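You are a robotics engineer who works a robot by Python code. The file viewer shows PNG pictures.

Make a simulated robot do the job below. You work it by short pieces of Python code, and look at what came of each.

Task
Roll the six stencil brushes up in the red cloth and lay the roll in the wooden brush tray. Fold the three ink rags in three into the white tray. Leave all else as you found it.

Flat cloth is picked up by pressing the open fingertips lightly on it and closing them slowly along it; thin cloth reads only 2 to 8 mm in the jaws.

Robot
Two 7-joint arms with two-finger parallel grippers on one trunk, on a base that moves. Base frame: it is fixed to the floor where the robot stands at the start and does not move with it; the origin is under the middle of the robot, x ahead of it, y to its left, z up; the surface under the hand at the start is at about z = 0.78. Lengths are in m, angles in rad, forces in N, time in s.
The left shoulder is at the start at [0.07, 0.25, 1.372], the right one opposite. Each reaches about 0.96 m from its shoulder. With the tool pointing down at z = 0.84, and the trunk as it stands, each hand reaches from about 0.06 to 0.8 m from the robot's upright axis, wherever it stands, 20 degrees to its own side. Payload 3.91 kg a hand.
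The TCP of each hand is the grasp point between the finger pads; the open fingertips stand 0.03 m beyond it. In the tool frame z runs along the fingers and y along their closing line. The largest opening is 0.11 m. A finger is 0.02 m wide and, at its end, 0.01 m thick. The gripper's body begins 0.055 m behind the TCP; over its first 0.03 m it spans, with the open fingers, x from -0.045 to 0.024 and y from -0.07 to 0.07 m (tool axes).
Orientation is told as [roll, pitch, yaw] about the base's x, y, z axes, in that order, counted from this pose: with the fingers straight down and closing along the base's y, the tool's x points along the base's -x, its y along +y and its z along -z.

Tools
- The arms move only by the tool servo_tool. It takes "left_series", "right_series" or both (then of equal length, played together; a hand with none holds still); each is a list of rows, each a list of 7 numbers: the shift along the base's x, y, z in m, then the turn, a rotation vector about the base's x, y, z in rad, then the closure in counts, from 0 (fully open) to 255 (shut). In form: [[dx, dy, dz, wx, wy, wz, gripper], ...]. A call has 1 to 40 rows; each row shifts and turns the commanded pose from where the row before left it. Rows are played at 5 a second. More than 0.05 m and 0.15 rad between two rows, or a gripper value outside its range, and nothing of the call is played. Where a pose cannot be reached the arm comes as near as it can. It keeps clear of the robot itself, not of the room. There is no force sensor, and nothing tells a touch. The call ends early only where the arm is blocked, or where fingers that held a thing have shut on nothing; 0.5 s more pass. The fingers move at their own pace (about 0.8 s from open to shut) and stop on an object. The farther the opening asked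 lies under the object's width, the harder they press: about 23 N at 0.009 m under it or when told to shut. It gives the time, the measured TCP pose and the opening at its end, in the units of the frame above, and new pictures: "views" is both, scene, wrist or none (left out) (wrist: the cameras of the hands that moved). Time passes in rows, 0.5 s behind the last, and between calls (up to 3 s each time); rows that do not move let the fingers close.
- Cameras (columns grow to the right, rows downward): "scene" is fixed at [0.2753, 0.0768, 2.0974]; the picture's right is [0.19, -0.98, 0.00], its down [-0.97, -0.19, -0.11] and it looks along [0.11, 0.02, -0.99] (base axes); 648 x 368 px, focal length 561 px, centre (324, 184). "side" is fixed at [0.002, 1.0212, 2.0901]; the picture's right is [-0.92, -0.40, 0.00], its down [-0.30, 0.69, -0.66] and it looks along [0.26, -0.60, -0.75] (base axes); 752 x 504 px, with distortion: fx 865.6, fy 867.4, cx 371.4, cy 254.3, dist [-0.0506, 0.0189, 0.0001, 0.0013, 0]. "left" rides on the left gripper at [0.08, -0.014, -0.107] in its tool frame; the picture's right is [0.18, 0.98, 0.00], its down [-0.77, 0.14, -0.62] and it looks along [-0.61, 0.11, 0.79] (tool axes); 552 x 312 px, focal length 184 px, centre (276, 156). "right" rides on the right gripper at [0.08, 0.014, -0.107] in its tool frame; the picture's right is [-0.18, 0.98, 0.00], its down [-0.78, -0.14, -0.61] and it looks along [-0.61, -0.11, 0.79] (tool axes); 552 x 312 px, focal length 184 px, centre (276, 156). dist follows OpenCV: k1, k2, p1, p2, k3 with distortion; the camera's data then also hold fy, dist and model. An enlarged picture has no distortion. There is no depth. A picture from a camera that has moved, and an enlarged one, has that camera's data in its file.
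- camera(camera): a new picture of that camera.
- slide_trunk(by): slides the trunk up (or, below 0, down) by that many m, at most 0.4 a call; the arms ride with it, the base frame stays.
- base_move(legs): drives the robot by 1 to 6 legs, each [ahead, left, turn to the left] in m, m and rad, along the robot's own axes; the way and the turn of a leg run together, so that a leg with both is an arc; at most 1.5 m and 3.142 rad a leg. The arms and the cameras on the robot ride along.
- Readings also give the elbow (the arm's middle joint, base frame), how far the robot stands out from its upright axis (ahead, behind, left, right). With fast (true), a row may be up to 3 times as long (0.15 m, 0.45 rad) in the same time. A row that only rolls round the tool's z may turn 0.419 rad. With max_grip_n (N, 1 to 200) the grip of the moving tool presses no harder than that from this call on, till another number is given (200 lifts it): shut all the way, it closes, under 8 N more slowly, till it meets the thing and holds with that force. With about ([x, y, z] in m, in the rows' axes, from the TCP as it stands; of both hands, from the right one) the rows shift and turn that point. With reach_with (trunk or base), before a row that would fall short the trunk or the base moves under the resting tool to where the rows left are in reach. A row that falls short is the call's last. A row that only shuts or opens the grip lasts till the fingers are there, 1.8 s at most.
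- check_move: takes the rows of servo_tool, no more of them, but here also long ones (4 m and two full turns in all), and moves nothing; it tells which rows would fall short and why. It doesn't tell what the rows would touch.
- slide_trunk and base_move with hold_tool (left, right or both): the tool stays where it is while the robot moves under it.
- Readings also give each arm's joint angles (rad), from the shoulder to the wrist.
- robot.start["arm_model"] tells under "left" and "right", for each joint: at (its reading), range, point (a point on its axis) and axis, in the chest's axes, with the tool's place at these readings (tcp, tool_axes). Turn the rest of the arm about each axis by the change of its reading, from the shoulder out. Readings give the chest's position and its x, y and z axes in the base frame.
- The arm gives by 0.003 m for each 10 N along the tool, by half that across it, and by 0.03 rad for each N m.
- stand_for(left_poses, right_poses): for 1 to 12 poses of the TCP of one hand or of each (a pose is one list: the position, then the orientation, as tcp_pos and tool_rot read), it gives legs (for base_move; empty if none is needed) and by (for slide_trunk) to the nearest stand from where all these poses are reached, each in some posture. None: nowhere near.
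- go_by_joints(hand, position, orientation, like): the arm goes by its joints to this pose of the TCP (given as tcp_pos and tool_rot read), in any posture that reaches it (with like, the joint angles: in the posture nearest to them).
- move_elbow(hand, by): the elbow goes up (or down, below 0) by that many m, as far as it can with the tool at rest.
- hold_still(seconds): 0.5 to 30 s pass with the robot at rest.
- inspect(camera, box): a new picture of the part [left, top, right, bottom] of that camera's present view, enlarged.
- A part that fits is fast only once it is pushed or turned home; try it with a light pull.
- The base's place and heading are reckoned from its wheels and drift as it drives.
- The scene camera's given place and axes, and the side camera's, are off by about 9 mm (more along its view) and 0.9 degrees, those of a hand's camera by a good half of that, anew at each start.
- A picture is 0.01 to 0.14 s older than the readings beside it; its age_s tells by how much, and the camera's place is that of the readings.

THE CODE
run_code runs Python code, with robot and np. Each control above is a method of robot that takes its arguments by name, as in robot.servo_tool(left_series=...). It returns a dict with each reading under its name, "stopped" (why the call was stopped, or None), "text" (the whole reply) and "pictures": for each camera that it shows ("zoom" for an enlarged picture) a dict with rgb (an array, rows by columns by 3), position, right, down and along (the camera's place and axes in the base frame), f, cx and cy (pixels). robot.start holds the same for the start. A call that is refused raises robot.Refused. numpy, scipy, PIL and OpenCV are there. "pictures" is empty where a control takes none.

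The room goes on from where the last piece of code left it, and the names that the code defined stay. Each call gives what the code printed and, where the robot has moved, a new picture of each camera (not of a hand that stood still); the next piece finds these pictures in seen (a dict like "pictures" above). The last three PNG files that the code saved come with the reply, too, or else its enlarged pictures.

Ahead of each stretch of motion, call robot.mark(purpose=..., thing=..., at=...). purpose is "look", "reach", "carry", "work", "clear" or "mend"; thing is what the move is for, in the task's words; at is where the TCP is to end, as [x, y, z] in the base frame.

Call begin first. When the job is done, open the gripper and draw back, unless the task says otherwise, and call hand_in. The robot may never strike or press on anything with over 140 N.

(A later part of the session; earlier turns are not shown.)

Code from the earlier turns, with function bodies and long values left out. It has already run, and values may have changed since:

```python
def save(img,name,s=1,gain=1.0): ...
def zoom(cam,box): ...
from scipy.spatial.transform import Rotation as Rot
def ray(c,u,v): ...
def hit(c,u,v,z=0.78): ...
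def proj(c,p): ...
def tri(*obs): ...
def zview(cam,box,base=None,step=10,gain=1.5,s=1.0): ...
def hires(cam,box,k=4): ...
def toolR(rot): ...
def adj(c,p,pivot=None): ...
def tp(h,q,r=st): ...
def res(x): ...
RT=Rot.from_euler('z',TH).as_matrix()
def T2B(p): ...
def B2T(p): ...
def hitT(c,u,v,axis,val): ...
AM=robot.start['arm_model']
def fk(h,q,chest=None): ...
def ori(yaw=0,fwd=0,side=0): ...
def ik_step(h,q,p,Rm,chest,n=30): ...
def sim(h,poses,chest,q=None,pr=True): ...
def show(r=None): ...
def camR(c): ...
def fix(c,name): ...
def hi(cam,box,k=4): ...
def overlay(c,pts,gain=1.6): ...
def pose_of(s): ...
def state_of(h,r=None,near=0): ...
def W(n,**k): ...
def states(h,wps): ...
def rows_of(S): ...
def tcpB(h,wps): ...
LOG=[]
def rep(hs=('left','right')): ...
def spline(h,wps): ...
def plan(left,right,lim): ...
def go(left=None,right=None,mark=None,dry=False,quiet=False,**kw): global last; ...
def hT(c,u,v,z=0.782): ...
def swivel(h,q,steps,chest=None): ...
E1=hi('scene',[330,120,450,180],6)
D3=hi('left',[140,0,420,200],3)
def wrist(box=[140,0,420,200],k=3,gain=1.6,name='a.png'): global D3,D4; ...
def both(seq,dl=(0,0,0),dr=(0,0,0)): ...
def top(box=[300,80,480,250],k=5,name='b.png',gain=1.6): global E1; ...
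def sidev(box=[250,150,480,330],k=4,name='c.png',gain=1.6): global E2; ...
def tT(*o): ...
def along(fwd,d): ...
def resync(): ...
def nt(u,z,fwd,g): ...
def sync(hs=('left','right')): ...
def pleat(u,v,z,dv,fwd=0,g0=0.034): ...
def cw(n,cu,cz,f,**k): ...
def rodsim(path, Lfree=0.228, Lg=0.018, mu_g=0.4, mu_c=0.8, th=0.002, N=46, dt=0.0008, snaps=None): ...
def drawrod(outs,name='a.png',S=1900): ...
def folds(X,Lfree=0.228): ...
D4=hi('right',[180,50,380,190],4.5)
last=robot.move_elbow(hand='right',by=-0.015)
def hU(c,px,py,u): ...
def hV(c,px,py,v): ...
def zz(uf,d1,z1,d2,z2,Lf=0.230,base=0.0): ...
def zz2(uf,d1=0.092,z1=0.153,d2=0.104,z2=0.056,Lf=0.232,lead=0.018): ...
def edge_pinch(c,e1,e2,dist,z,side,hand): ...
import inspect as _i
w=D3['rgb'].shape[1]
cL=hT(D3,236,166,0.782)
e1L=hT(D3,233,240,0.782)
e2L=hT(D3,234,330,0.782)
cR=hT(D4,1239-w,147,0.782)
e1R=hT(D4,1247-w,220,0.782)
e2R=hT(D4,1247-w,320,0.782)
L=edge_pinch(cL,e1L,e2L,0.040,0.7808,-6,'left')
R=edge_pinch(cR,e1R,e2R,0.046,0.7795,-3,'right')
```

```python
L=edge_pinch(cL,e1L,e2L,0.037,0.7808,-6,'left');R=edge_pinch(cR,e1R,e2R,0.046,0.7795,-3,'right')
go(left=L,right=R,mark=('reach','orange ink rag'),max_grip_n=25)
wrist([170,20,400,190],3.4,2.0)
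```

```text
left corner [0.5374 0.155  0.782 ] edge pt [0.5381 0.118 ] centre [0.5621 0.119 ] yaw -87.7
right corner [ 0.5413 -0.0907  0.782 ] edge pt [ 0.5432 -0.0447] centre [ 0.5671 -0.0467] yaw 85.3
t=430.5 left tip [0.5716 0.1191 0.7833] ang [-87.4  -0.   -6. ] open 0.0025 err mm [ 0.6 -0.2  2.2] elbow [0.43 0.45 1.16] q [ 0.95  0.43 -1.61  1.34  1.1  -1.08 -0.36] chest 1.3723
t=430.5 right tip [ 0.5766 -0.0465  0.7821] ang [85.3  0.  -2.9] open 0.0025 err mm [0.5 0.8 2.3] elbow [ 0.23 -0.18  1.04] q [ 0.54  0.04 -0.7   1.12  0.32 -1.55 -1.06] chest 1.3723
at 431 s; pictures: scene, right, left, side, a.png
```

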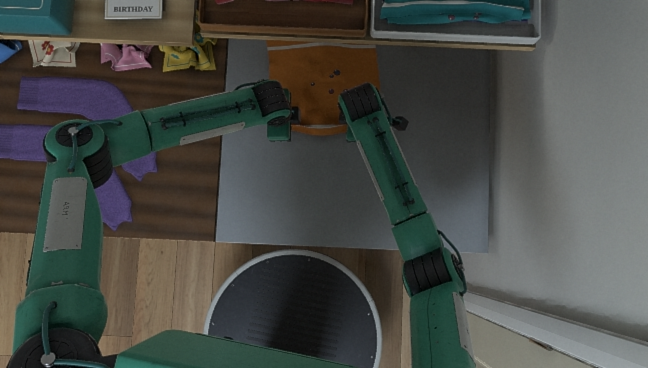

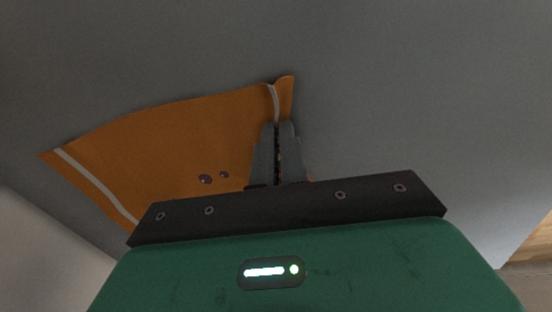

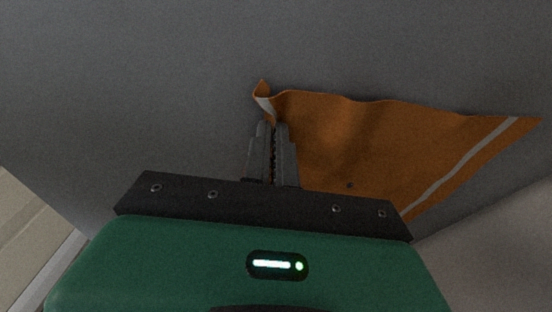

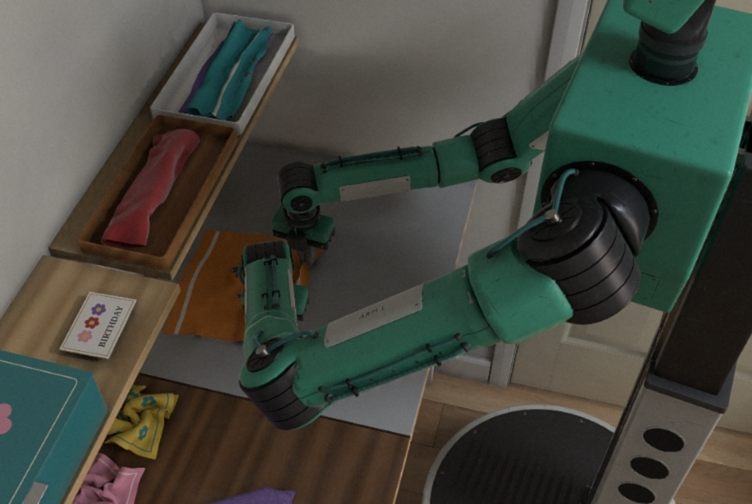

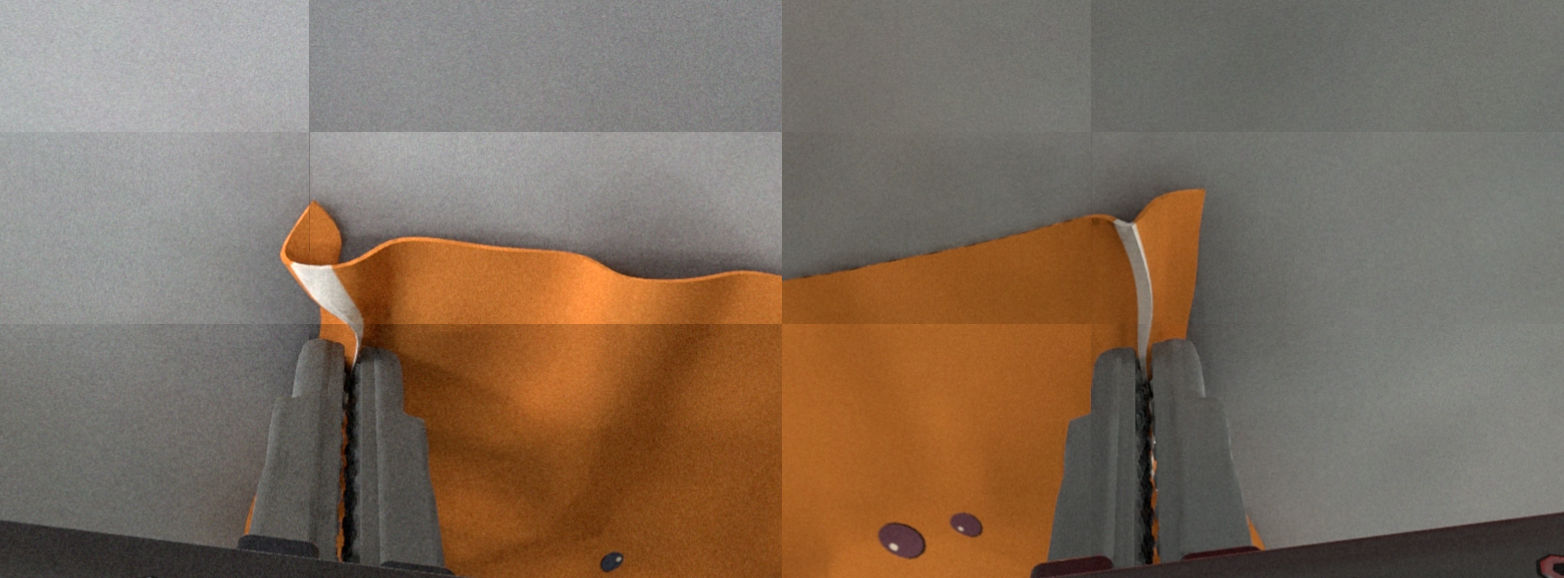

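```python
Lc=[W(2,z=0.805),W(5,u=0.547,v=0.075,z=0.93,fwd=10,yaw=-90),W(6,u=0.557,v=-0.030,z=1.12,fwd=30,side=-8),W(7,u=0.627,v=-0.105,z=1.338,fwd=56)]
Rc=[W(2,z=0.805),W(5,u=0.552,v=-0.095,z=0.93,fwd=10,yaw=90),W(6,u=0.562,v=-0.202,z=1.12,fwd=30,side=-8),W(7,u=0.632,v=-0.277,z=1.338,fwd=56,side=-11)]
go(left=Lc,right=Rc,dry=True)
dl,dr=np.array([-0.0025,0.086,0]),np.array([0.0025,-0.086,0])
VC=-0.193
L2,R2=both([W(4,u=0.70,v=VC,z=1.374,fwd=59),W(7,u=0.799,v=VC,z=1.372,fwd=57)],dl,dr)
go(left=Lc+L2,right=Rc+R2,dry=True)
```

```text
CHECK: 20 rows every row is in reach {'left': (array([ 1.69,  0.06, -1.47,  1.65,  0.71, -1.64,  0.02]), np.float64(0.0), np.float64(0.291)), 'right': (array([ 0.89,  0.48, -0.32,  2.  ,  0.37, -1.74, -1.2 ]), np.float64(0.0), np.float64(-0.366))}
CHECK: 31 rows every row is in reach {'left': (array([ 1.71,  0.01, -1.45,  1.11,  0.73, -1.29, -0.31]), np.float64(0.0), np.float64(0.268)), 'right': (array([ 1.17,  0.3 , -0.43,  1.38,  0.3 , -1.44, -1.31]), np.float64(0.0), np.float64(-0.368))}
at 431 s; pictures: scene, side
```

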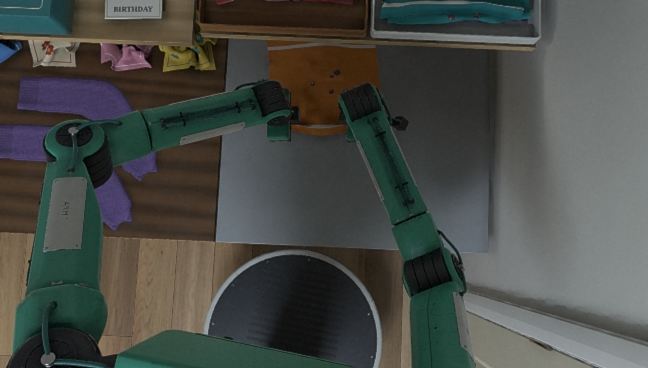

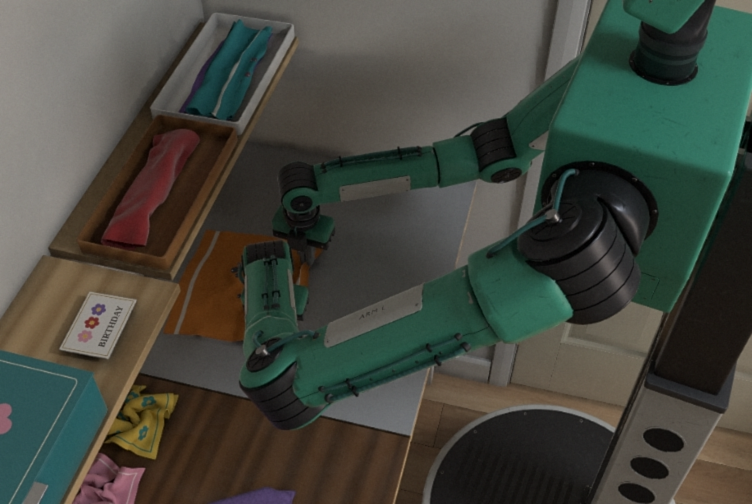

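```python
print(len(LOG))
for i,(c,l) in enumerate(LOG[-26:]):
    print(len(LOG)-26+i, round(l.get('time',l.get('t',0)),1) if ('time' in l or 't' in l) else '', np.round(c['right'],3), np.round(l['right_joint angles'],2), np.round(B2T(np.array(l['right_elbow'])),3) if 'right_elbow' in l else [k for k in l if 'elbow' in k])
```

```text
100
74  [ 0.676 -0.115  0.812 90.    35.     0.     0.   ] [ 0.44  0.15 -0.57  1.24  0.13 -0.97 -1.19] [ 0.193 -0.22   1.02 ]
75  [ 0.578 -0.141  0.786 90.    35.     0.     0.   ] [ 0.21  0.28 -0.55  1.51  0.11 -0.97 -1.16] [ 0.097 -0.255  0.996]
76  [  0.588  -0.139   0.807  90.      0.    -16.      0.034] [ 0.56  0.1  -0.66  1.15  0.13 -1.66 -1.2 ] [ 0.237 -0.206  1.043]
77  [  0.599  -0.142   0.782  85.      0.    -16.      0.   ] [ 0.58  0.06 -0.64  1.03  0.12 -1.57 -1.14] [ 0.245 -0.194  1.047]
78  [ 0.586 -0.13   0.795 87.     0.    -6.     0.036] [ 0.53  0.1  -0.57  1.15  0.25 -1.59 -1.22] [ 0.226 -0.208  1.036]
79  [ 0.599 -0.132  0.78  86.     0.    -3.     0.   ] [ 0.56  0.09 -0.54  1.06  0.29 -1.52 -1.25] [ 0.238 -0.203  1.043]
80  [  0.665  -0.249   1.365  90.     60.    -11.      0.   ] [ 0.89  0.14 -0.15  1.94  0.07 -1.75 -1.48] [ 0.326 -0.248  1.138]
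81  [  0.702  -0.28    1.244  90.     42.    -11.      0.   ] [ 0.85  0.18 -0.16  1.69  0.12 -1.76 -1.52] [ 0.313 -0.26   1.125]
82  [  0.822  -0.28    1.145  90.     32.    -11.      0.   ] [ 1.03  0.09 -0.23  1.03  0.08 -1.47 -1.55] [ 0.362 -0.231  1.185]
83  [  0.764  -0.28    1.11   90.     21.    -11.      0.   ] [ 0.96  0.11 -0.25  1.13  0.1  -1.69 -1.57] [ 0.346 -0.238  1.16 ]
84  [  0.752  -0.28    1.099  90.      1.5   -11.      0.   ] [ 1.15  0.07 -0.29  0.77  0.1  -1.84 -1.64] [ 0.382 -0.225  1.225]
85  [  0.754  -0.28    1.092  90.      0.3   -11.      0.   ] [ 1.18  0.06 -0.3   0.7   0.1  -1.82 -1.64] [ 0.387 -0.222  1.235]
86  [  0.72   -0.28    1.165  90.     22.    -11.      0.036] [ 0.92  0.14 -0.21  1.38  0.1  -1.87 -1.58] [ 0.335 -0.247  1.149]
87  [  0.665  -0.301   0.812  90.     35.    -19.      0.   ] [ 0.39  0.17 -0.27  1.21 -0.17 -0.98 -1.32] [ 0.174 -0.23   1.013]
88  [  0.561  -0.252   0.788  90.     35.    -19.      0.   ] [ 0.11  0.17 -0.28  1.5  -0.27 -1.03 -1.24] [ 0.071 -0.212  0.982]
89  [ 0.568 -0.242  0.803 79.     0.    -3.     0.036] [ 0.43  0.11 -0.18  1.24  0.11 -1.64 -1.42] [ 0.194 -0.21   1.018]
90  [ 0.576 -0.24   0.78  76.199  0.    -3.     0.   ] [ 0.46  0.09 -0.17  1.13  0.1  -1.57 -1.38] [ 0.204 -0.206  1.023]
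91  [  0.802  -0.28    1.366  90.     57.    -11.      0.   ] [ 1.09  0.12 -0.16  1.42  0.08 -1.48 -1.52] [ 0.369 -0.244  1.208]
92  [  0.701  -0.28    1.264  90.     42.    -11.      0.   ] [ 0.89  0.17 -0.16  1.68  0.11 -1.8  -1.53] [ 0.322 -0.259  1.139]
93  [  0.744  -0.28    1.108  90.      1.    -11.      0.   ] [ 1.13  0.07 -0.28  0.82  0.1  -1.89 -1.64] [ 0.38  -0.226  1.221]
94  [  0.745  -0.28    1.1    90.      0.3   -11.      0.   ] [ 1.13  0.07 -0.28  0.8   0.1  -1.87 -1.64] [ 0.38  -0.226  1.221]
95  [  0.717  -0.28    1.172  90.     23.    -11.      0.036] [ 0.92  0.15 -0.22  1.4   0.12 -1.88 -1.57] [ 0.333 -0.251  1.149]
96  [ 0.69   0.093  0.814 90.    35.     0.     0.   ] [ 0.52 -0.2  -0.7   0.98 -0.16 -0.98 -0.92] [ 0.24  -0.087  1.042]
97  [ 0.567 -0.078  0.786 90.    35.     0.     0.   ] [ 0.24  0.26 -0.71  1.52  0.02 -1.02 -0.97] [ 0.11  -0.248  0.997]
98  [ 0.569 -0.046  0.804 90.     0.    -3.     0.036] [ 0.53  0.07 -0.71  1.22  0.34 -1.62 -1.11] [ 0.231 -0.191  1.036]
99  [ 0.576 -0.047  0.78  85.329  0.    -3.     0.   ] [ 0.54  0.04 -0.7   1.12  0.32 -1.55 -1.06] [ 0.234 -0.181  1.037]
at 431 s; pictures: none, as the robot has not moved
```

```python
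q0=np.array(last['right_joint angles']);p0,R0,_=fk('right',q0,last)
def swivel(q,step):
    J=np.zeros((6,7));pp,RR,_=fk('right',q,last)
    for i in range(7):
        dq=q.copy();dq[i]+=1e-4;p1,R1,_=fk('right',dq,last)
        J[:,i]=np.r_[p1-pp,Rot.from_matrix(R1@RR.T).as_rotvec()*0.3]/1e-4
    n=np.linalg.svd(J)[2][-1];n*=np.sign(n[2])
    return ik_step('right',q+n*step,p0,R0,last)[0]
SS=plan(Lc+L2,Rc+R2,(0.047,0.142))
q=q0.copy()
for k in range(12):
    e=B2T(fk('right',q,last)[2][3]);qq=q.copy();ev=[]
    for s in SS['right'][1:]:
        p,Rm=pose_of(s);qq,er=ik_step('right',qq,T2B(p),RT@Rm,last);ev.append(B2T(fk('right',qq,last)[2][3])[1])
    print(np.round(q,2),np.round(e,4),'->',np.round(qq,2),round(min(ev),3))
    q=swivel(q,0.1)
print(AM['right']['range'])
```

```text
[ 0.54  0.04 -0.7   1.12  0.32 -1.55 -1.06] [ 0.2345 -0.1811  1.037 ] -> [ 1.17  0.3  -0.43  1.38  0.3  -1.44 -1.31] -0.368
[ 0.52  0.01 -0.64  1.12  0.26 -1.56 -1.1 ] [ 0.2294 -0.1697  1.0326] -> [ 1.16  0.27 -0.38  1.38  0.26 -1.45 -1.35] -0.35
[ 0.5  -0.02 -0.58  1.12  0.2  -1.57 -1.14] [ 0.2247 -0.1579  1.029 ] -> [ 1.14  0.23 -0.33  1.38  0.22 -1.46 -1.39] -0.331
[ 0.48 -0.05 -0.52  1.12  0.14 -1.57 -1.18] [ 0.2205 -0.1457  1.0261] -> [ 1.13  0.2  -0.28  1.38  0.17 -1.46 -1.43] -0.312
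[ 0.46 -0.08 -0.46  1.12  0.08 -1.58 -1.22] [ 0.2166 -0.1331  1.024 ] -> [ 1.12  0.16 -0.22  1.38  0.13 -1.47 -1.47] -0.292
[ 0.45 -0.11 -0.4   1.12  0.02 -1.58 -1.25] [ 0.2133 -0.1203  1.0227] -> [ 1.11  0.12 -0.17  1.38  0.09 -1.47 -1.51] -0.272
[ 0.43 -0.15 -0.34  1.12 -0.04 -1.58 -1.29] [ 0.2104 -0.1073  1.0221] -> [ 1.11  0.08 -0.12  1.38  0.04 -1.48 -1.55] -0.252
[ 0.42 -0.18 -0.28  1.12 -0.1  -1.58 -1.33] [ 0.208  -0.0942  1.0224] -> [ 1.1   0.04 -0.07  1.38 -0.   -1.48 -1.59] -0.231
[ 0.41 -0.22 -0.22  1.12 -0.16 -1.57 -1.37] [ 0.2062 -0.081   1.0234] -> [ 1.1   0.   -0.02  1.38 -0.04 -1.48 -1.64] -0.211
[ 0.4  -0.25 -0.16  1.12 -0.22 -1.57 -1.41] [ 0.2049 -0.0679  1.0252] -> [ 1.1  -0.03  0.03  1.38 -0.09 -1.47 -1.68] -0.191
[ 0.4  -0.29 -0.1   1.12 -0.28 -1.56 -1.45] [ 0.2041 -0.0548  1.0279] -> [ 1.1  -0.07  0.08  1.38 -0.13 -1.47 -1.72] -0.176
[ 0.4  -0.33 -0.04  1.12 -0.34 -1.54 -1.49] [ 0.2039 -0.0419  1.0312] -> [ 1.11 -0.11  0.13  1.38 -0.17 -1.46 -1.76] -0.162
[[-1.15192, 2.96706], [-0.40143, 2.56563], [-2.56563, 2.56563], [0.03491, 2.51327], [-2.86234, 2.86234], [-2.00713, 2.00713], [-3.00197, 3.00197]]
at 431 s; pictures: none, as the robot has not moved
```

```python
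robot.mark(purpose='carry',thing='orange ink rag',at=[round(float(x),4) for x in T2B(pose_of(SS['right'][-1])[0])])
last=robot.move_elbow(hand='right',by=-0.015)
rep()
go(left=Lc+L2,right=Rc+R2,dry=True)
```

```text
t=431.4 left tip [0.5717 0.1192 0.7833] ang [-87.4  -0.   -6.1] open 0.0025 err mm [ 0.6 -0.2  2.2] elbow [0.43 0.45 1.16] q [ 0.95  0.43 -1.61  1.34  1.1  -1.08 -0.36] chest 1.3721
t=431.4 right tip [ 0.577  -0.0469  0.7822] ang [85.3  0.  -2.9] open 0.0025 err mm [1.  0.5 2.4] elbow [ 0.22 -0.14  1.02] q [ 0.47 -0.07 -0.47  1.12  0.1  -1.58 -1.2 ] chest 1.3721
CHECK: 31 rows every row is in reach {'left': (array([ 1.71,  0.  , -1.45,  1.11,  0.73, -1.29, -0.31]), np.float64(0.0), np.float64(0.268)), 'right': (array([ 1.12,  0.17, -0.24,  1.38,  0.14, -1.47, -1.46]), np.float64(0.0), np.float64(-0.298))}
at 431 s; pictures: scene, side
```

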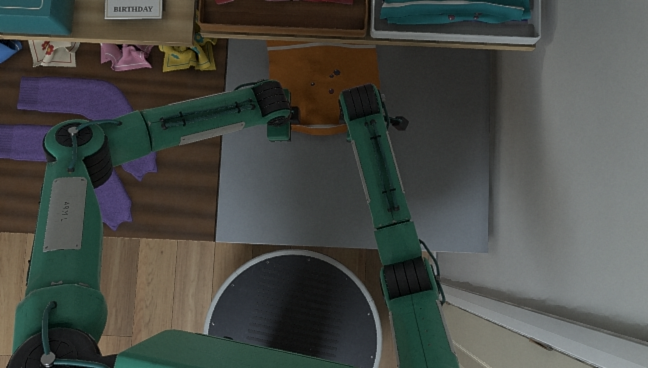

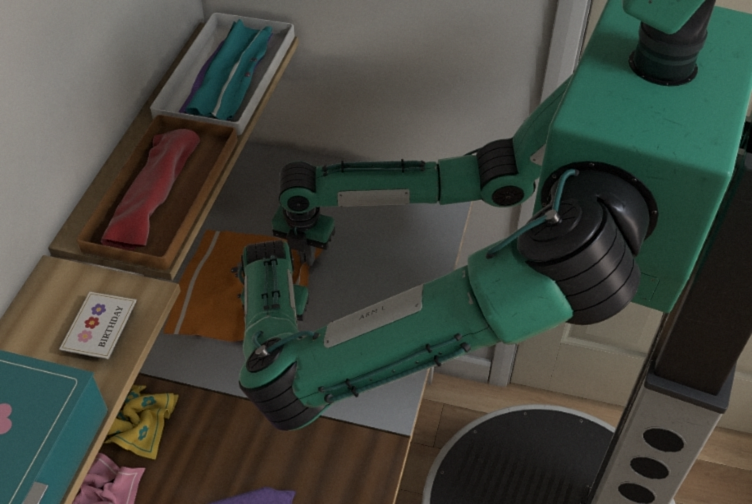

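```python
go(left=Lc+L2,right=Rc+R2,mark=('carry','orange ink rag'))
wrist([100,0,460,260],2.1,1.8)
sidev([110,0,350,180],4)
```

```text
t=438.8 left tip [ 0.7976 -0.1074  1.3725] ang [-89.8  57.1  -7.9] open 0.0025 err mm [ 1.1 -0.4  0.5] elbow [0.49 0.27 1.43] q [ 1.71  0.01 -1.46  1.13  0.73 -1.31 -0.29] chest 1.3716
t=438.8 right tip [ 0.8009 -0.2788  1.3714] ang [ 89.6  56.8 -11.1] open 0.0025 err mm [-0.6  0.2 -0.6] elbow [ 0.37 -0.26  1.22] q [ 1.12  0.17 -0.24  1.41  0.14 -1.49 -1.44] chest 1.3716
at 439 s; pictures: scene, right, left, side, a.png, c.png
```

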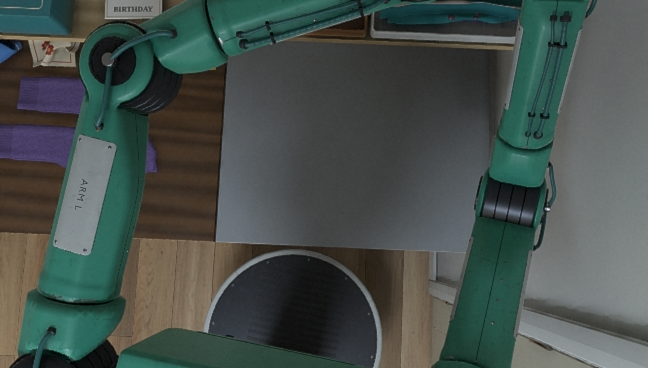

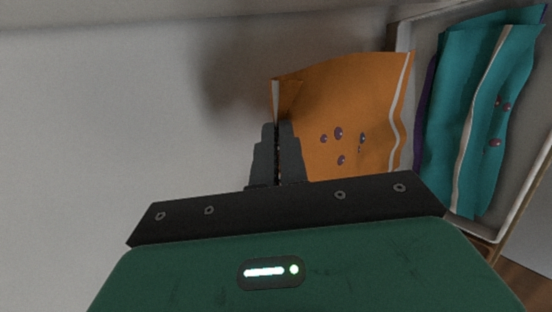

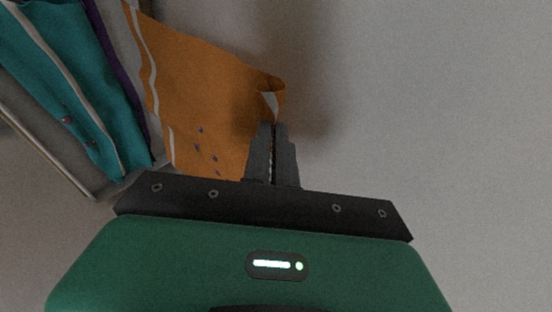

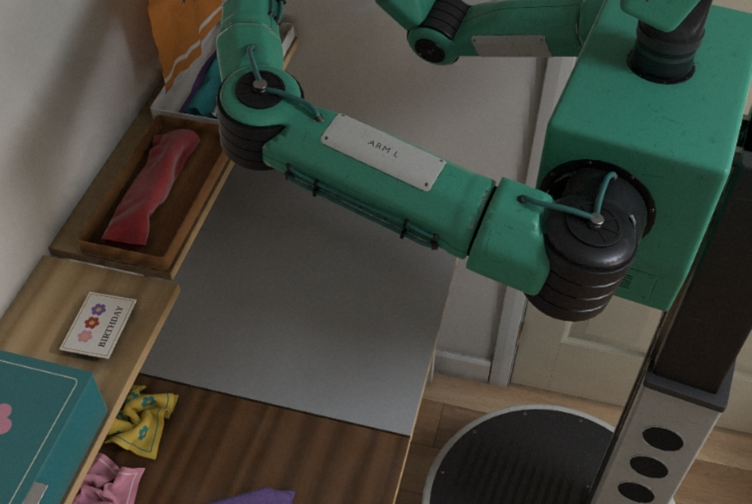

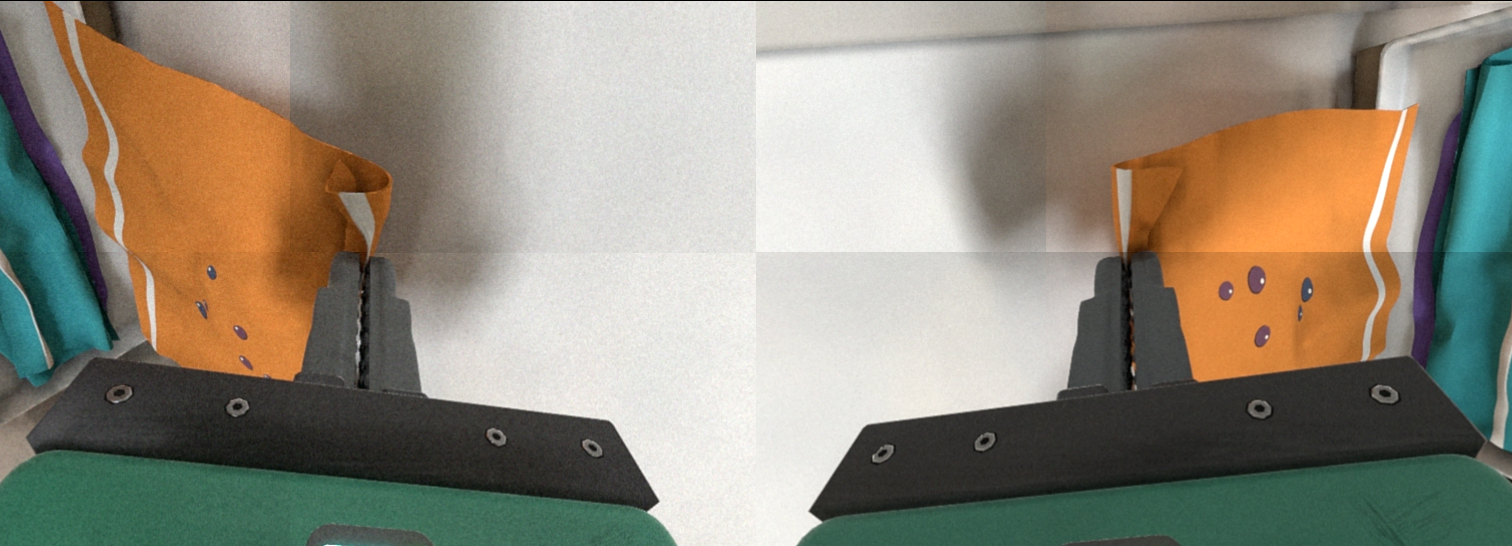

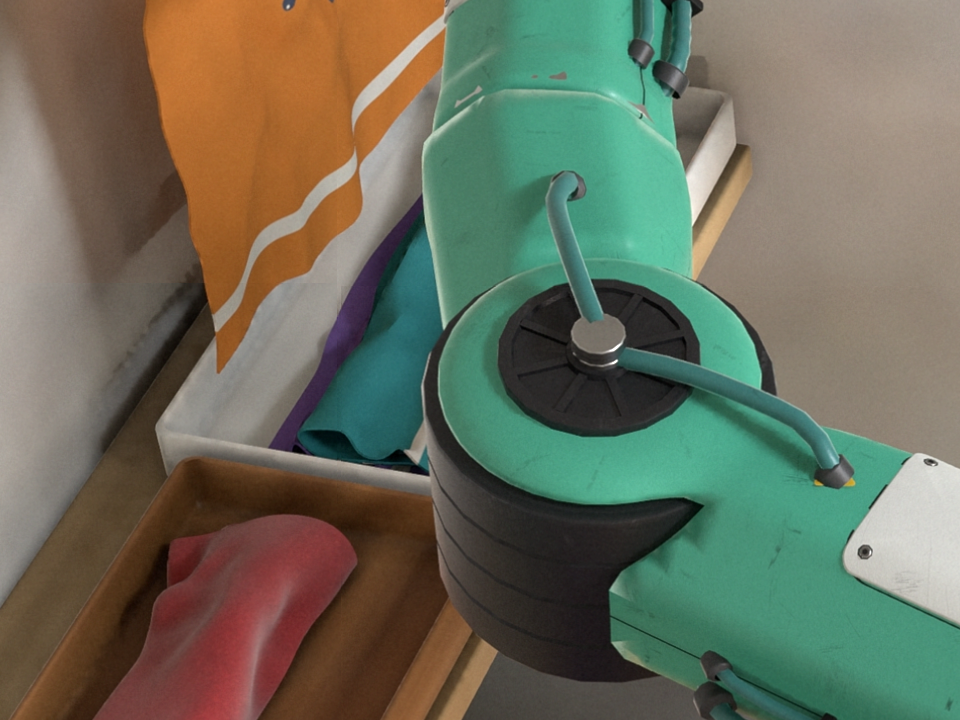

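```python
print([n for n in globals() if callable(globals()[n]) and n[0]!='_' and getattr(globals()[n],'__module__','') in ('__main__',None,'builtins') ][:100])
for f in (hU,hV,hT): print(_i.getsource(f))
w=D3['rgb'].shape[1]
for z in (1.12,1.13,1.14,1.15):
    print(z,'side L corner',hT(E2,218,373,z),'Lcam',hT(D3,46,0,z),hT(D3,84,150,z),hT(D3,100,225,z),'| Rcam',hT(D4,1418-w,104,z),hT(D4,1388-w,240,z),hT(D4,1398-w,290,z))
```

```text
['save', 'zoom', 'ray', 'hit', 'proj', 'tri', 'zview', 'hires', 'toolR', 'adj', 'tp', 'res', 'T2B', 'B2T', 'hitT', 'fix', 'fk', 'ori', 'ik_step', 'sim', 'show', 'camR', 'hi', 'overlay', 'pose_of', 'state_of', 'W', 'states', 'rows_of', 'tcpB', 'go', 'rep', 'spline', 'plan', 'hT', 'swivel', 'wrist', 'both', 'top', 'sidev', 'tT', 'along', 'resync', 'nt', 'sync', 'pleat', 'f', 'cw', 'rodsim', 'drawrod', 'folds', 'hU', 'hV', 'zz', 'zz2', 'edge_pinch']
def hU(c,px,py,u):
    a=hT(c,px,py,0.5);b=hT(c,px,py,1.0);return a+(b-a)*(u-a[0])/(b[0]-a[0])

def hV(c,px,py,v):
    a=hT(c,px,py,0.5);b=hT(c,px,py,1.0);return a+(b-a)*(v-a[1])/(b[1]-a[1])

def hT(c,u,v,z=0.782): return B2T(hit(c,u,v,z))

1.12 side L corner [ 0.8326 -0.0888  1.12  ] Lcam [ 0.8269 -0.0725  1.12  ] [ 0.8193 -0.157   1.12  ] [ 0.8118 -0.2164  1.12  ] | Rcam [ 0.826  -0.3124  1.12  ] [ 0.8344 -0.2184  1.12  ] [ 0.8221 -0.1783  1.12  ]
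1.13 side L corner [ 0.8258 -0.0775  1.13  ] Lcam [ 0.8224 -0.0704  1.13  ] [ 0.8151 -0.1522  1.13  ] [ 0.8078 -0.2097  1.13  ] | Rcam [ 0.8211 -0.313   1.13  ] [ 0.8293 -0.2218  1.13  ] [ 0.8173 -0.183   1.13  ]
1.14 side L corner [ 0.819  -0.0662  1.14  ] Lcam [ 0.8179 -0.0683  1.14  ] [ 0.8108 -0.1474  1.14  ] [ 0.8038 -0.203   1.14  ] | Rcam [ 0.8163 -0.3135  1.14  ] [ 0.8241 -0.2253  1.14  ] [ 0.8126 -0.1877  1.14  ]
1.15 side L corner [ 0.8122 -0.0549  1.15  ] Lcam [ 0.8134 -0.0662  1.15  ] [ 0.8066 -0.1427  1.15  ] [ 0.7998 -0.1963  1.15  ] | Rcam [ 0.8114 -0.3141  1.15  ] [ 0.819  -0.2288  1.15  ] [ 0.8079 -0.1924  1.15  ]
at 439 s; pictures: none, as the robot has not moved
```

```python
F3=1.109
seq=[W(3,u=0.790,v=VC,z=F3+.243,fwd=55),W(4,u=0.764,z=F3+.224,fwd=53),W(3,u=0.738,z=F3+.202,fwd=49),W(5,u=0.699,z=F3+.162,fwd=42)]
Lz,Rz=both(seq,dl,dr)
go(left=Lz,right=Rz,mark=('work','orange ink rag'))
wrist([100,0,460,260],2.1,1.8)
sidev([110,0,350,180],4)
```

```text
t=442.7 left tip [ 0.6974 -0.1074  1.2711] ang [-90.1  42.1  -7.9] open 0.0025 err mm [ 0.9 -0.4  0.1] elbow [0.5  0.29 1.39] q [ 1.58  0.06 -1.44  1.39  0.84 -1.49 -0.15] chest 1.376
t=442.7 right tip [ 0.7015 -0.2791  1.27  ] ang [ 89.9  42.  -11. ] open 0.0025 err mm [-0.  -0.1 -1. ] elbow [ 0.32 -0.28  1.15] q [ 0.9   0.24 -0.23  1.69  0.19 -1.79 -1.46] chest 1.376
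at 443 s; pictures: scene, right, left, side, a.png, c.png
```

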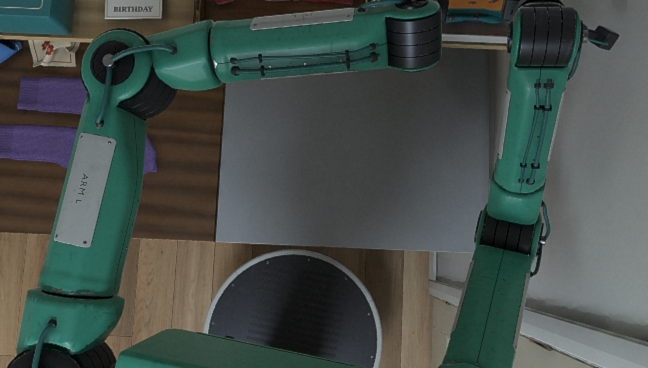

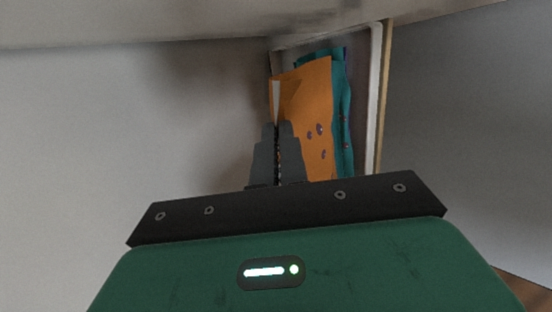

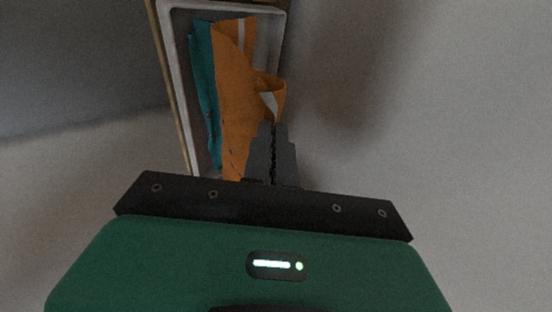

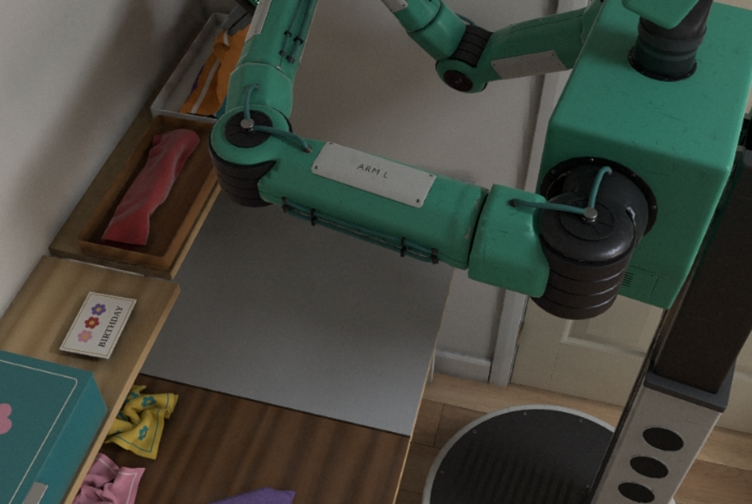

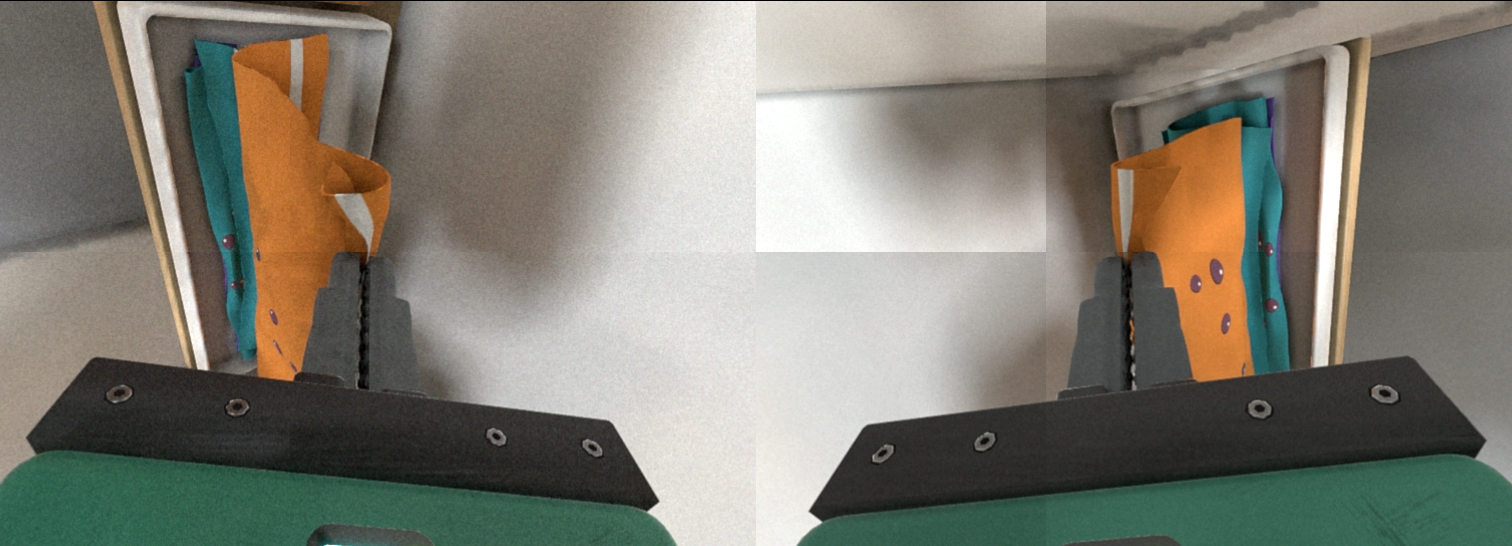

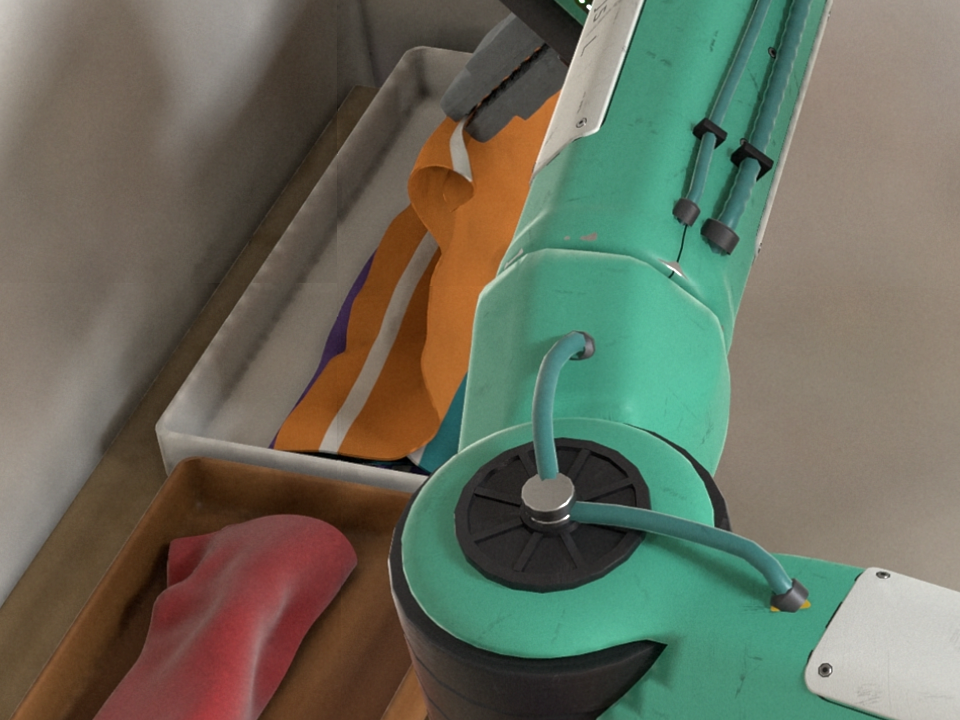

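```python
w=D3['rgb'].shape[1]
for z in (1.105,1.112,1.125):
    print(z,'edge',hT(D3,328,35,z),hT(E2,275,447,z),hT(E2,345,350,z),hT(E2,385,235,z),'bend',hT(D3,234,52,z),hT(D3,246,200,z),hT(D3,257,340,z),'R bend',hT(D4,1241-w,118,z),hT(D4,1241-w,260,z))
print('teal',hT(D3,195,42,1.105),hT(D3,185,72,1.105),hT(D4,1266-w,98,1.105),hT(D4,1272-w,128,1.105),hT(D4,1163-w,132,1.105))
```

```text
1.105 edge [ 0.799  -0.0647  1.105 ] [ 0.7979 -0.0639  1.105 ] [ 0.7936 -0.1352  1.105 ] [ 0.8078 -0.2203  1.105 ] bend [ 0.7315 -0.0743  1.105 ] [ 0.7333 -0.1698  1.105 ] [ 0.736  -0.3351  1.105 ] R bend [ 0.7441 -0.3253  1.105 ] [ 0.7488 -0.2246  1.105 ]
1.112 edge [ 0.7936 -0.0631  1.112 ] [ 0.7934 -0.0563  1.112 ] [ 0.7892 -0.127   1.112 ] [ 0.8033 -0.2115  1.112 ] bend [ 0.728  -0.0725  1.112 ] [ 0.7297 -0.1653  1.112 ] [ 0.7323 -0.326   1.112 ] R bend [ 0.7401 -0.3254  1.112 ] [ 0.7447 -0.2274  1.112 ]
1.125 edge [ 0.7836 -0.0602  1.125 ] [ 0.7852 -0.0422  1.125 ] [ 0.781 -0.112  1.125] [ 0.7949 -0.1953  1.125 ] bend [ 0.7215 -0.0691  1.125 ] [ 0.7231 -0.157   1.125 ] [ 0.7256 -0.3092  1.125 ] R bend [ 0.7328 -0.3256  1.125 ] [ 0.7371 -0.2325  1.125 ]
teal [ 0.7091 -0.0698  1.105 ] [ 0.7013 -0.0839  1.105 ] [ 0.7262 -0.3339  1.105 ] [ 0.7224 -0.3163  1.105 ] [ 0.8124 -0.3255  1.105 ]
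at 443 s; pictures: none, as the robot has not moved
```

```python
seq=[W(3,u=0.722,z=F3+.141,fwd=39),W(4,u=0.768,z=F3+.101,fwd=36),W(4,u=0.813,z=F3+.058,fwd=32),W(3,u=0.800,z=F3+.044,fwd=27),W(4,u=0.761,z=F3+.037,fwd=13),W(3,u=0.737,z=F3+.027,fwd=4)]
Lz,Rz=both(seq,dl,dr)
go(left=Lz,right=Rz,mark=('work','orange ink rag'))
wrist([130,0,430,200],2.6,1.8)
sidev([130,0,310,150],5)
```

```text
t=447.6 left tip [ 0.7355 -0.1076  1.1363] ang [-90.2   3.9  -7.9] open 0.0025 err mm [ 1.  -0.6  0.3] elbow [0.47 0.21 1.33] q [ 1.44 -0.16 -1.26  0.62  1.25 -1.5  -0.66] chest 1.3755
t=447.6 right tip [ 0.7397 -0.2786  1.1357] ang [ 90.1   3.9 -10.8] open 0.0025 err mm [ 0.2  0.4 -0.3] elbow [ 0.37 -0.25  1.22] q [ 1.13  0.13 -0.37  0.94  0.22 -1.92 -1.58] chest 1.3755
at 448 s; pictures: scene, right, left, side, a.png, c.png
```

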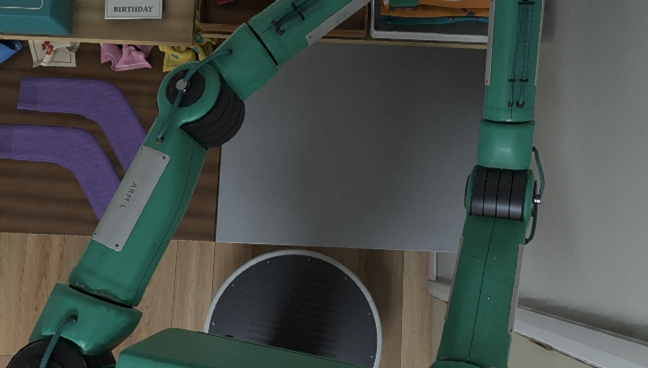

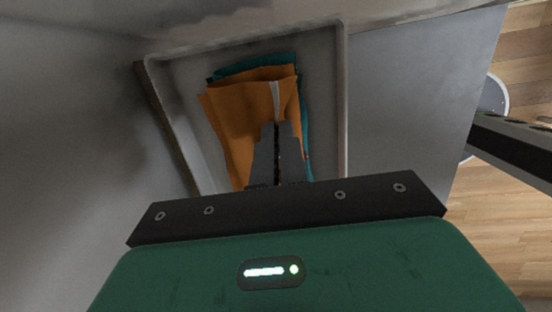

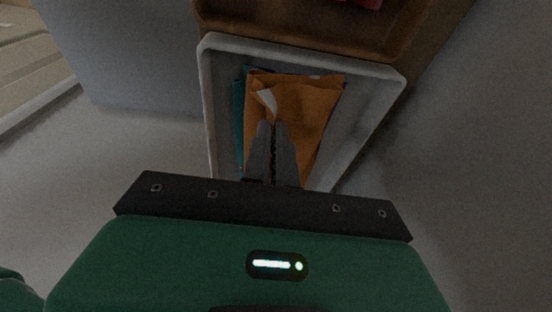

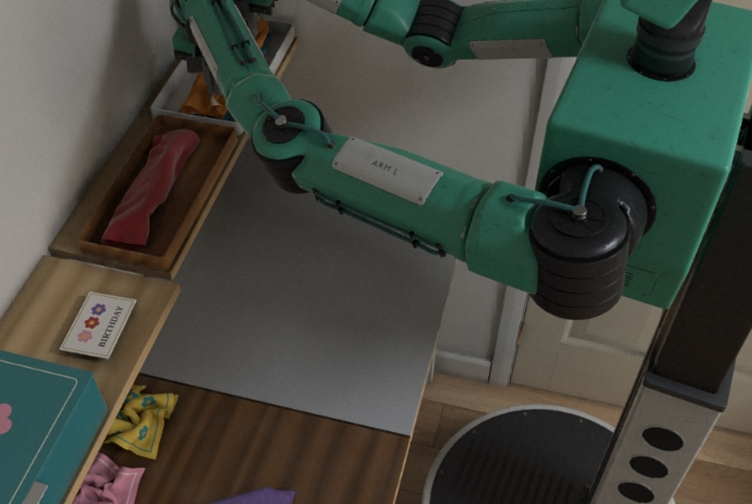

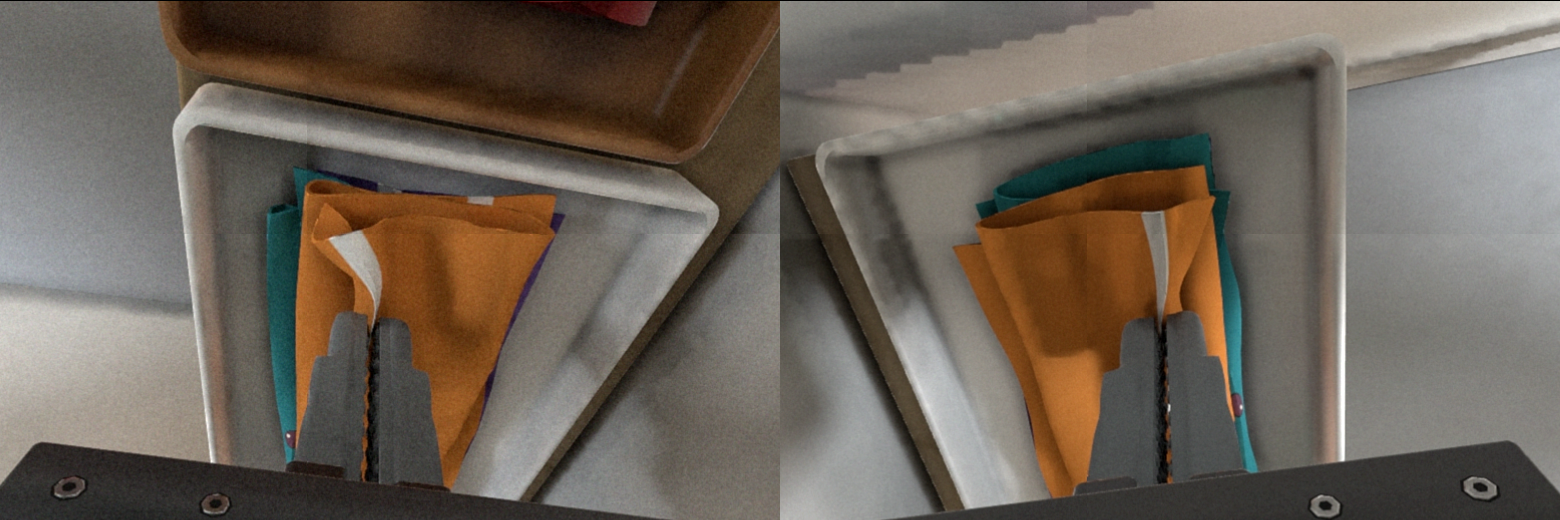

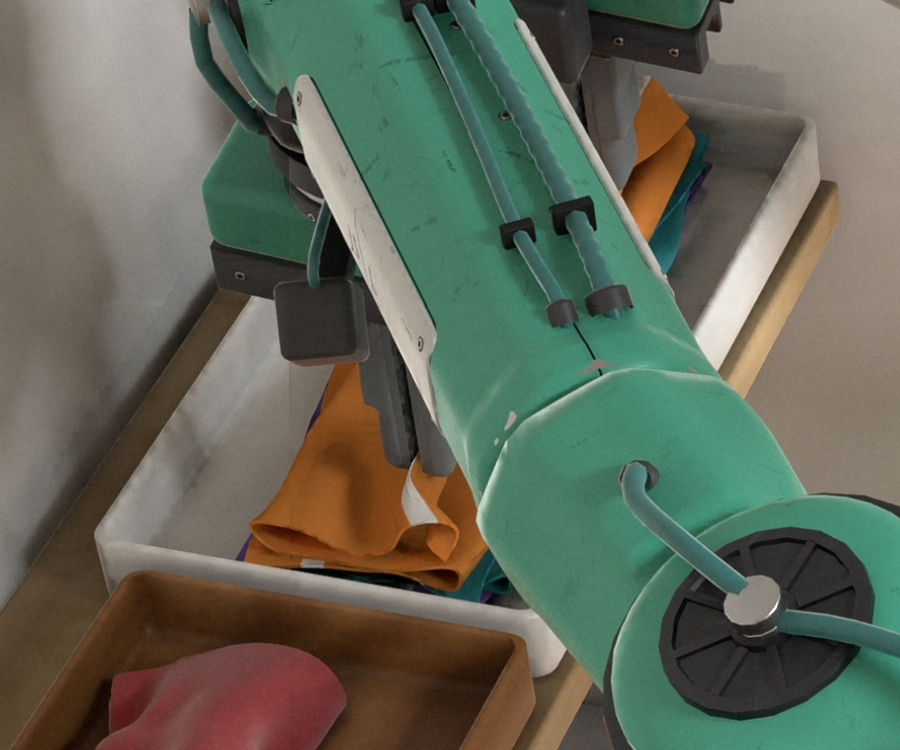

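```python
rep()
wrist([200,40,360,150],4.8,1.8)
sidev([170,70,250,130],10)
print(D3['rgb'].shape)
```

```text
t=447.6 left tip [ 0.7355 -0.1076  1.1363] ang [-90.2   3.9  -7.9] open 0.0025 err mm [ 1.  -0.6  0.3] elbow [0.47 0.21 1.33] q [ 1.44 -0.16 -1.26  0.62  1.25 -1.5  -0.66] chest 1.3755
t=447.6 right tip [ 0.7397 -0.2786  1.1357] ang [ 90.1   3.9 -10.8] open 0.0025 err mm [ 0.2  0.4 -0.3] elbow [ 0.37 -0.25  1.22] q [ 1.13  0.13 -0.37  0.94  0.22 -1.92 -1.58] chest 1.3755
(528, 768, 3)
at 448 s; pictures: a.png, c.png
```

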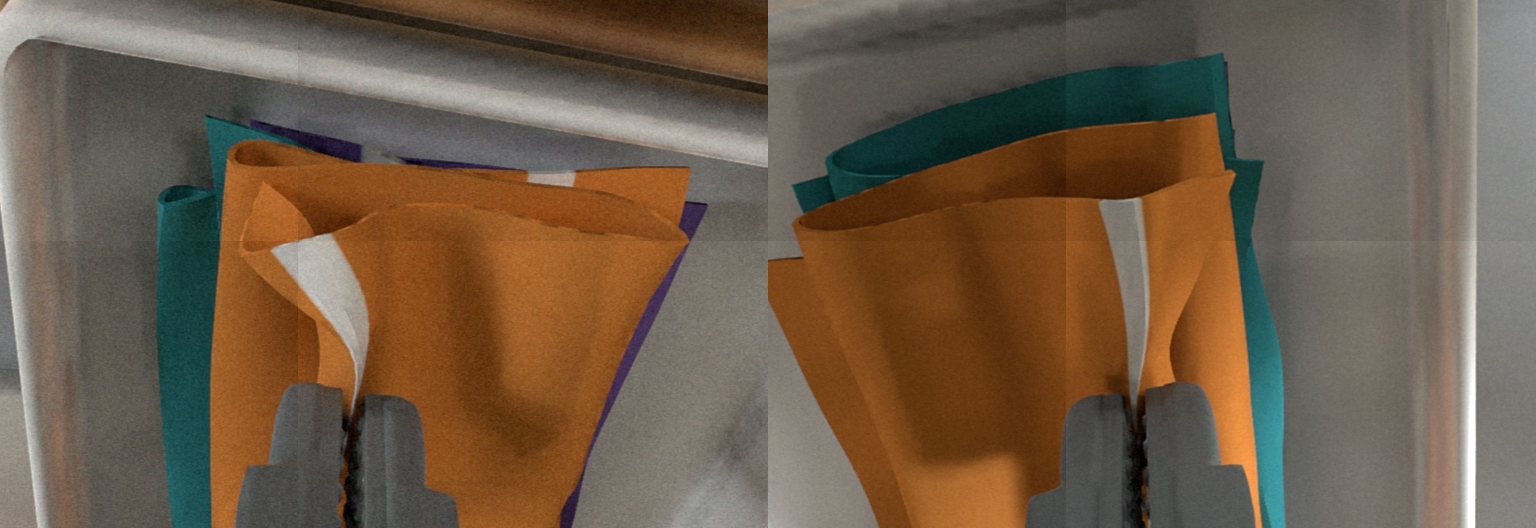

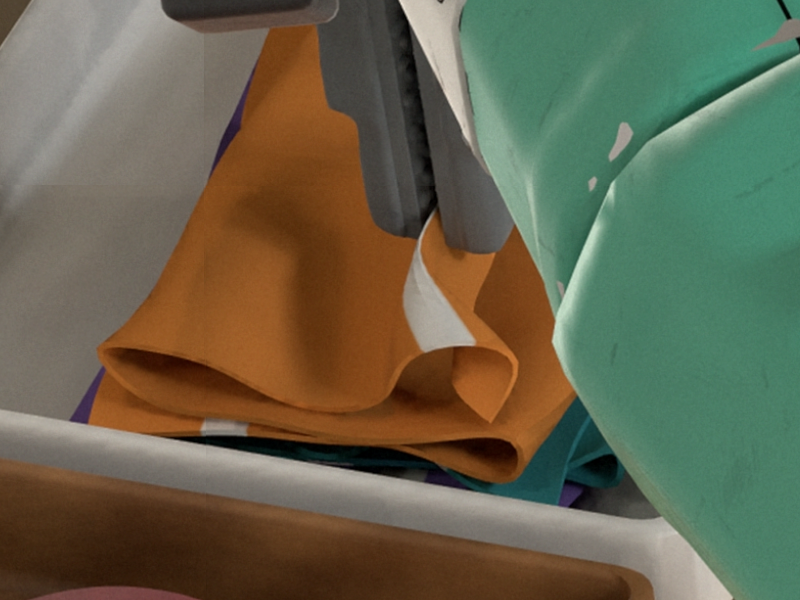

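```python
w=D3['rgb'].shape[1]
def tri2(c1,p1,c2,p2):
    a1=hT(c1,*p1,0.5);b1=hT(c1,*p1,1.0);a2=hT(c2,*p2,0.5);b2=hT(c2,*p2,1.0)
    d1=b1-a1;d2=b2-a2
    t=np.linalg.lstsq(np.c_[d1,-d2],a2-a1,rcond=None)[0]
    return np.round(a1+t[0]*d1,4),np.round(a2+t[1]*d2,4)
for n,p1,p2 in [('fold1',(228,155),(523,460)),('fold2',(688,240),(100,350)),('tip',(263,181),(492,423)),('stripe far',(330,234),(422,351)),('stripe near',(271,248),(474,345)),('apex',(243,245),(516,365)),('dip',(440,204),(330,410)),('teal fold1',(158,198),(620,468))]:
    print(n,tri2(D3,p1,E2,p2))
for z in (1.108,1.115,1.125):
    print(z,'L edge',hT(D3,690,168,z),'R fold1',hT(D4,1216-w,114,z),'R fold2',hT(D4,793-w,222,z),'R corner',hT(D4,1234-w,171,z),'R edge',hT(D4,770-w,260,z))
```

```text
fold1 (array([ 0.7113, -0.0714,  1.1122]), array([ 0.7167, -0.0666,  1.1099]))
fold2 (array([ 0.7952, -0.0748,  1.1103]), array([ 0.7986, -0.0742,  1.1118]))
tip (array([ 0.7173, -0.0723,  1.1176]), array([ 0.7222, -0.0681,  1.1158]))
stripe far (array([ 0.7282, -0.0733,  1.1304]), array([ 0.7336, -0.069 ,  1.1287]))
stripe near (array([ 0.7194, -0.0757,  1.1328]), array([ 0.7245, -0.0709,  1.1304]))
apex (array([ 0.715 , -0.0795,  1.1259]), array([ 0.7194, -0.0752,  1.1236]))
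dip (array([ 0.7485, -0.0754,  1.1095]), array([ 0.7548, -0.0717,  1.1092]))
teal fold1 (array([ 0.6991, -0.0842,  1.1042]), array([ 0.7044, -0.0786,  1.1009]))
1.108 L edge [ 0.7909 -0.0632  1.108 ] R fold1 [ 0.7221 -0.3267  1.108 ] R fold2 [ 0.8056 -0.322   1.108 ] R corner [ 0.7201 -0.317   1.108 ] R edge [ 0.8129 -0.3159  1.108 ]
1.115 L edge [ 0.7875 -0.0607  1.115 ] R fold1 [ 0.7219 -0.3268  1.115 ] R fold2 [ 0.8021 -0.3223  1.115 ] R corner [ 0.72   -0.3175  1.115 ] R edge [ 0.8091 -0.3165  1.115 ]
1.125 L edge [ 0.7826 -0.0571  1.125 ] R fold1 [ 0.7216 -0.3271  1.125 ] R fold2 [ 0.7971 -0.3228  1.125 ] R corner [ 0.7198 -0.3183  1.125 ] R edge [ 0.8037 -0.3173  1.125 ]
at 448 s; pictures: none, as the robot has not moved
```

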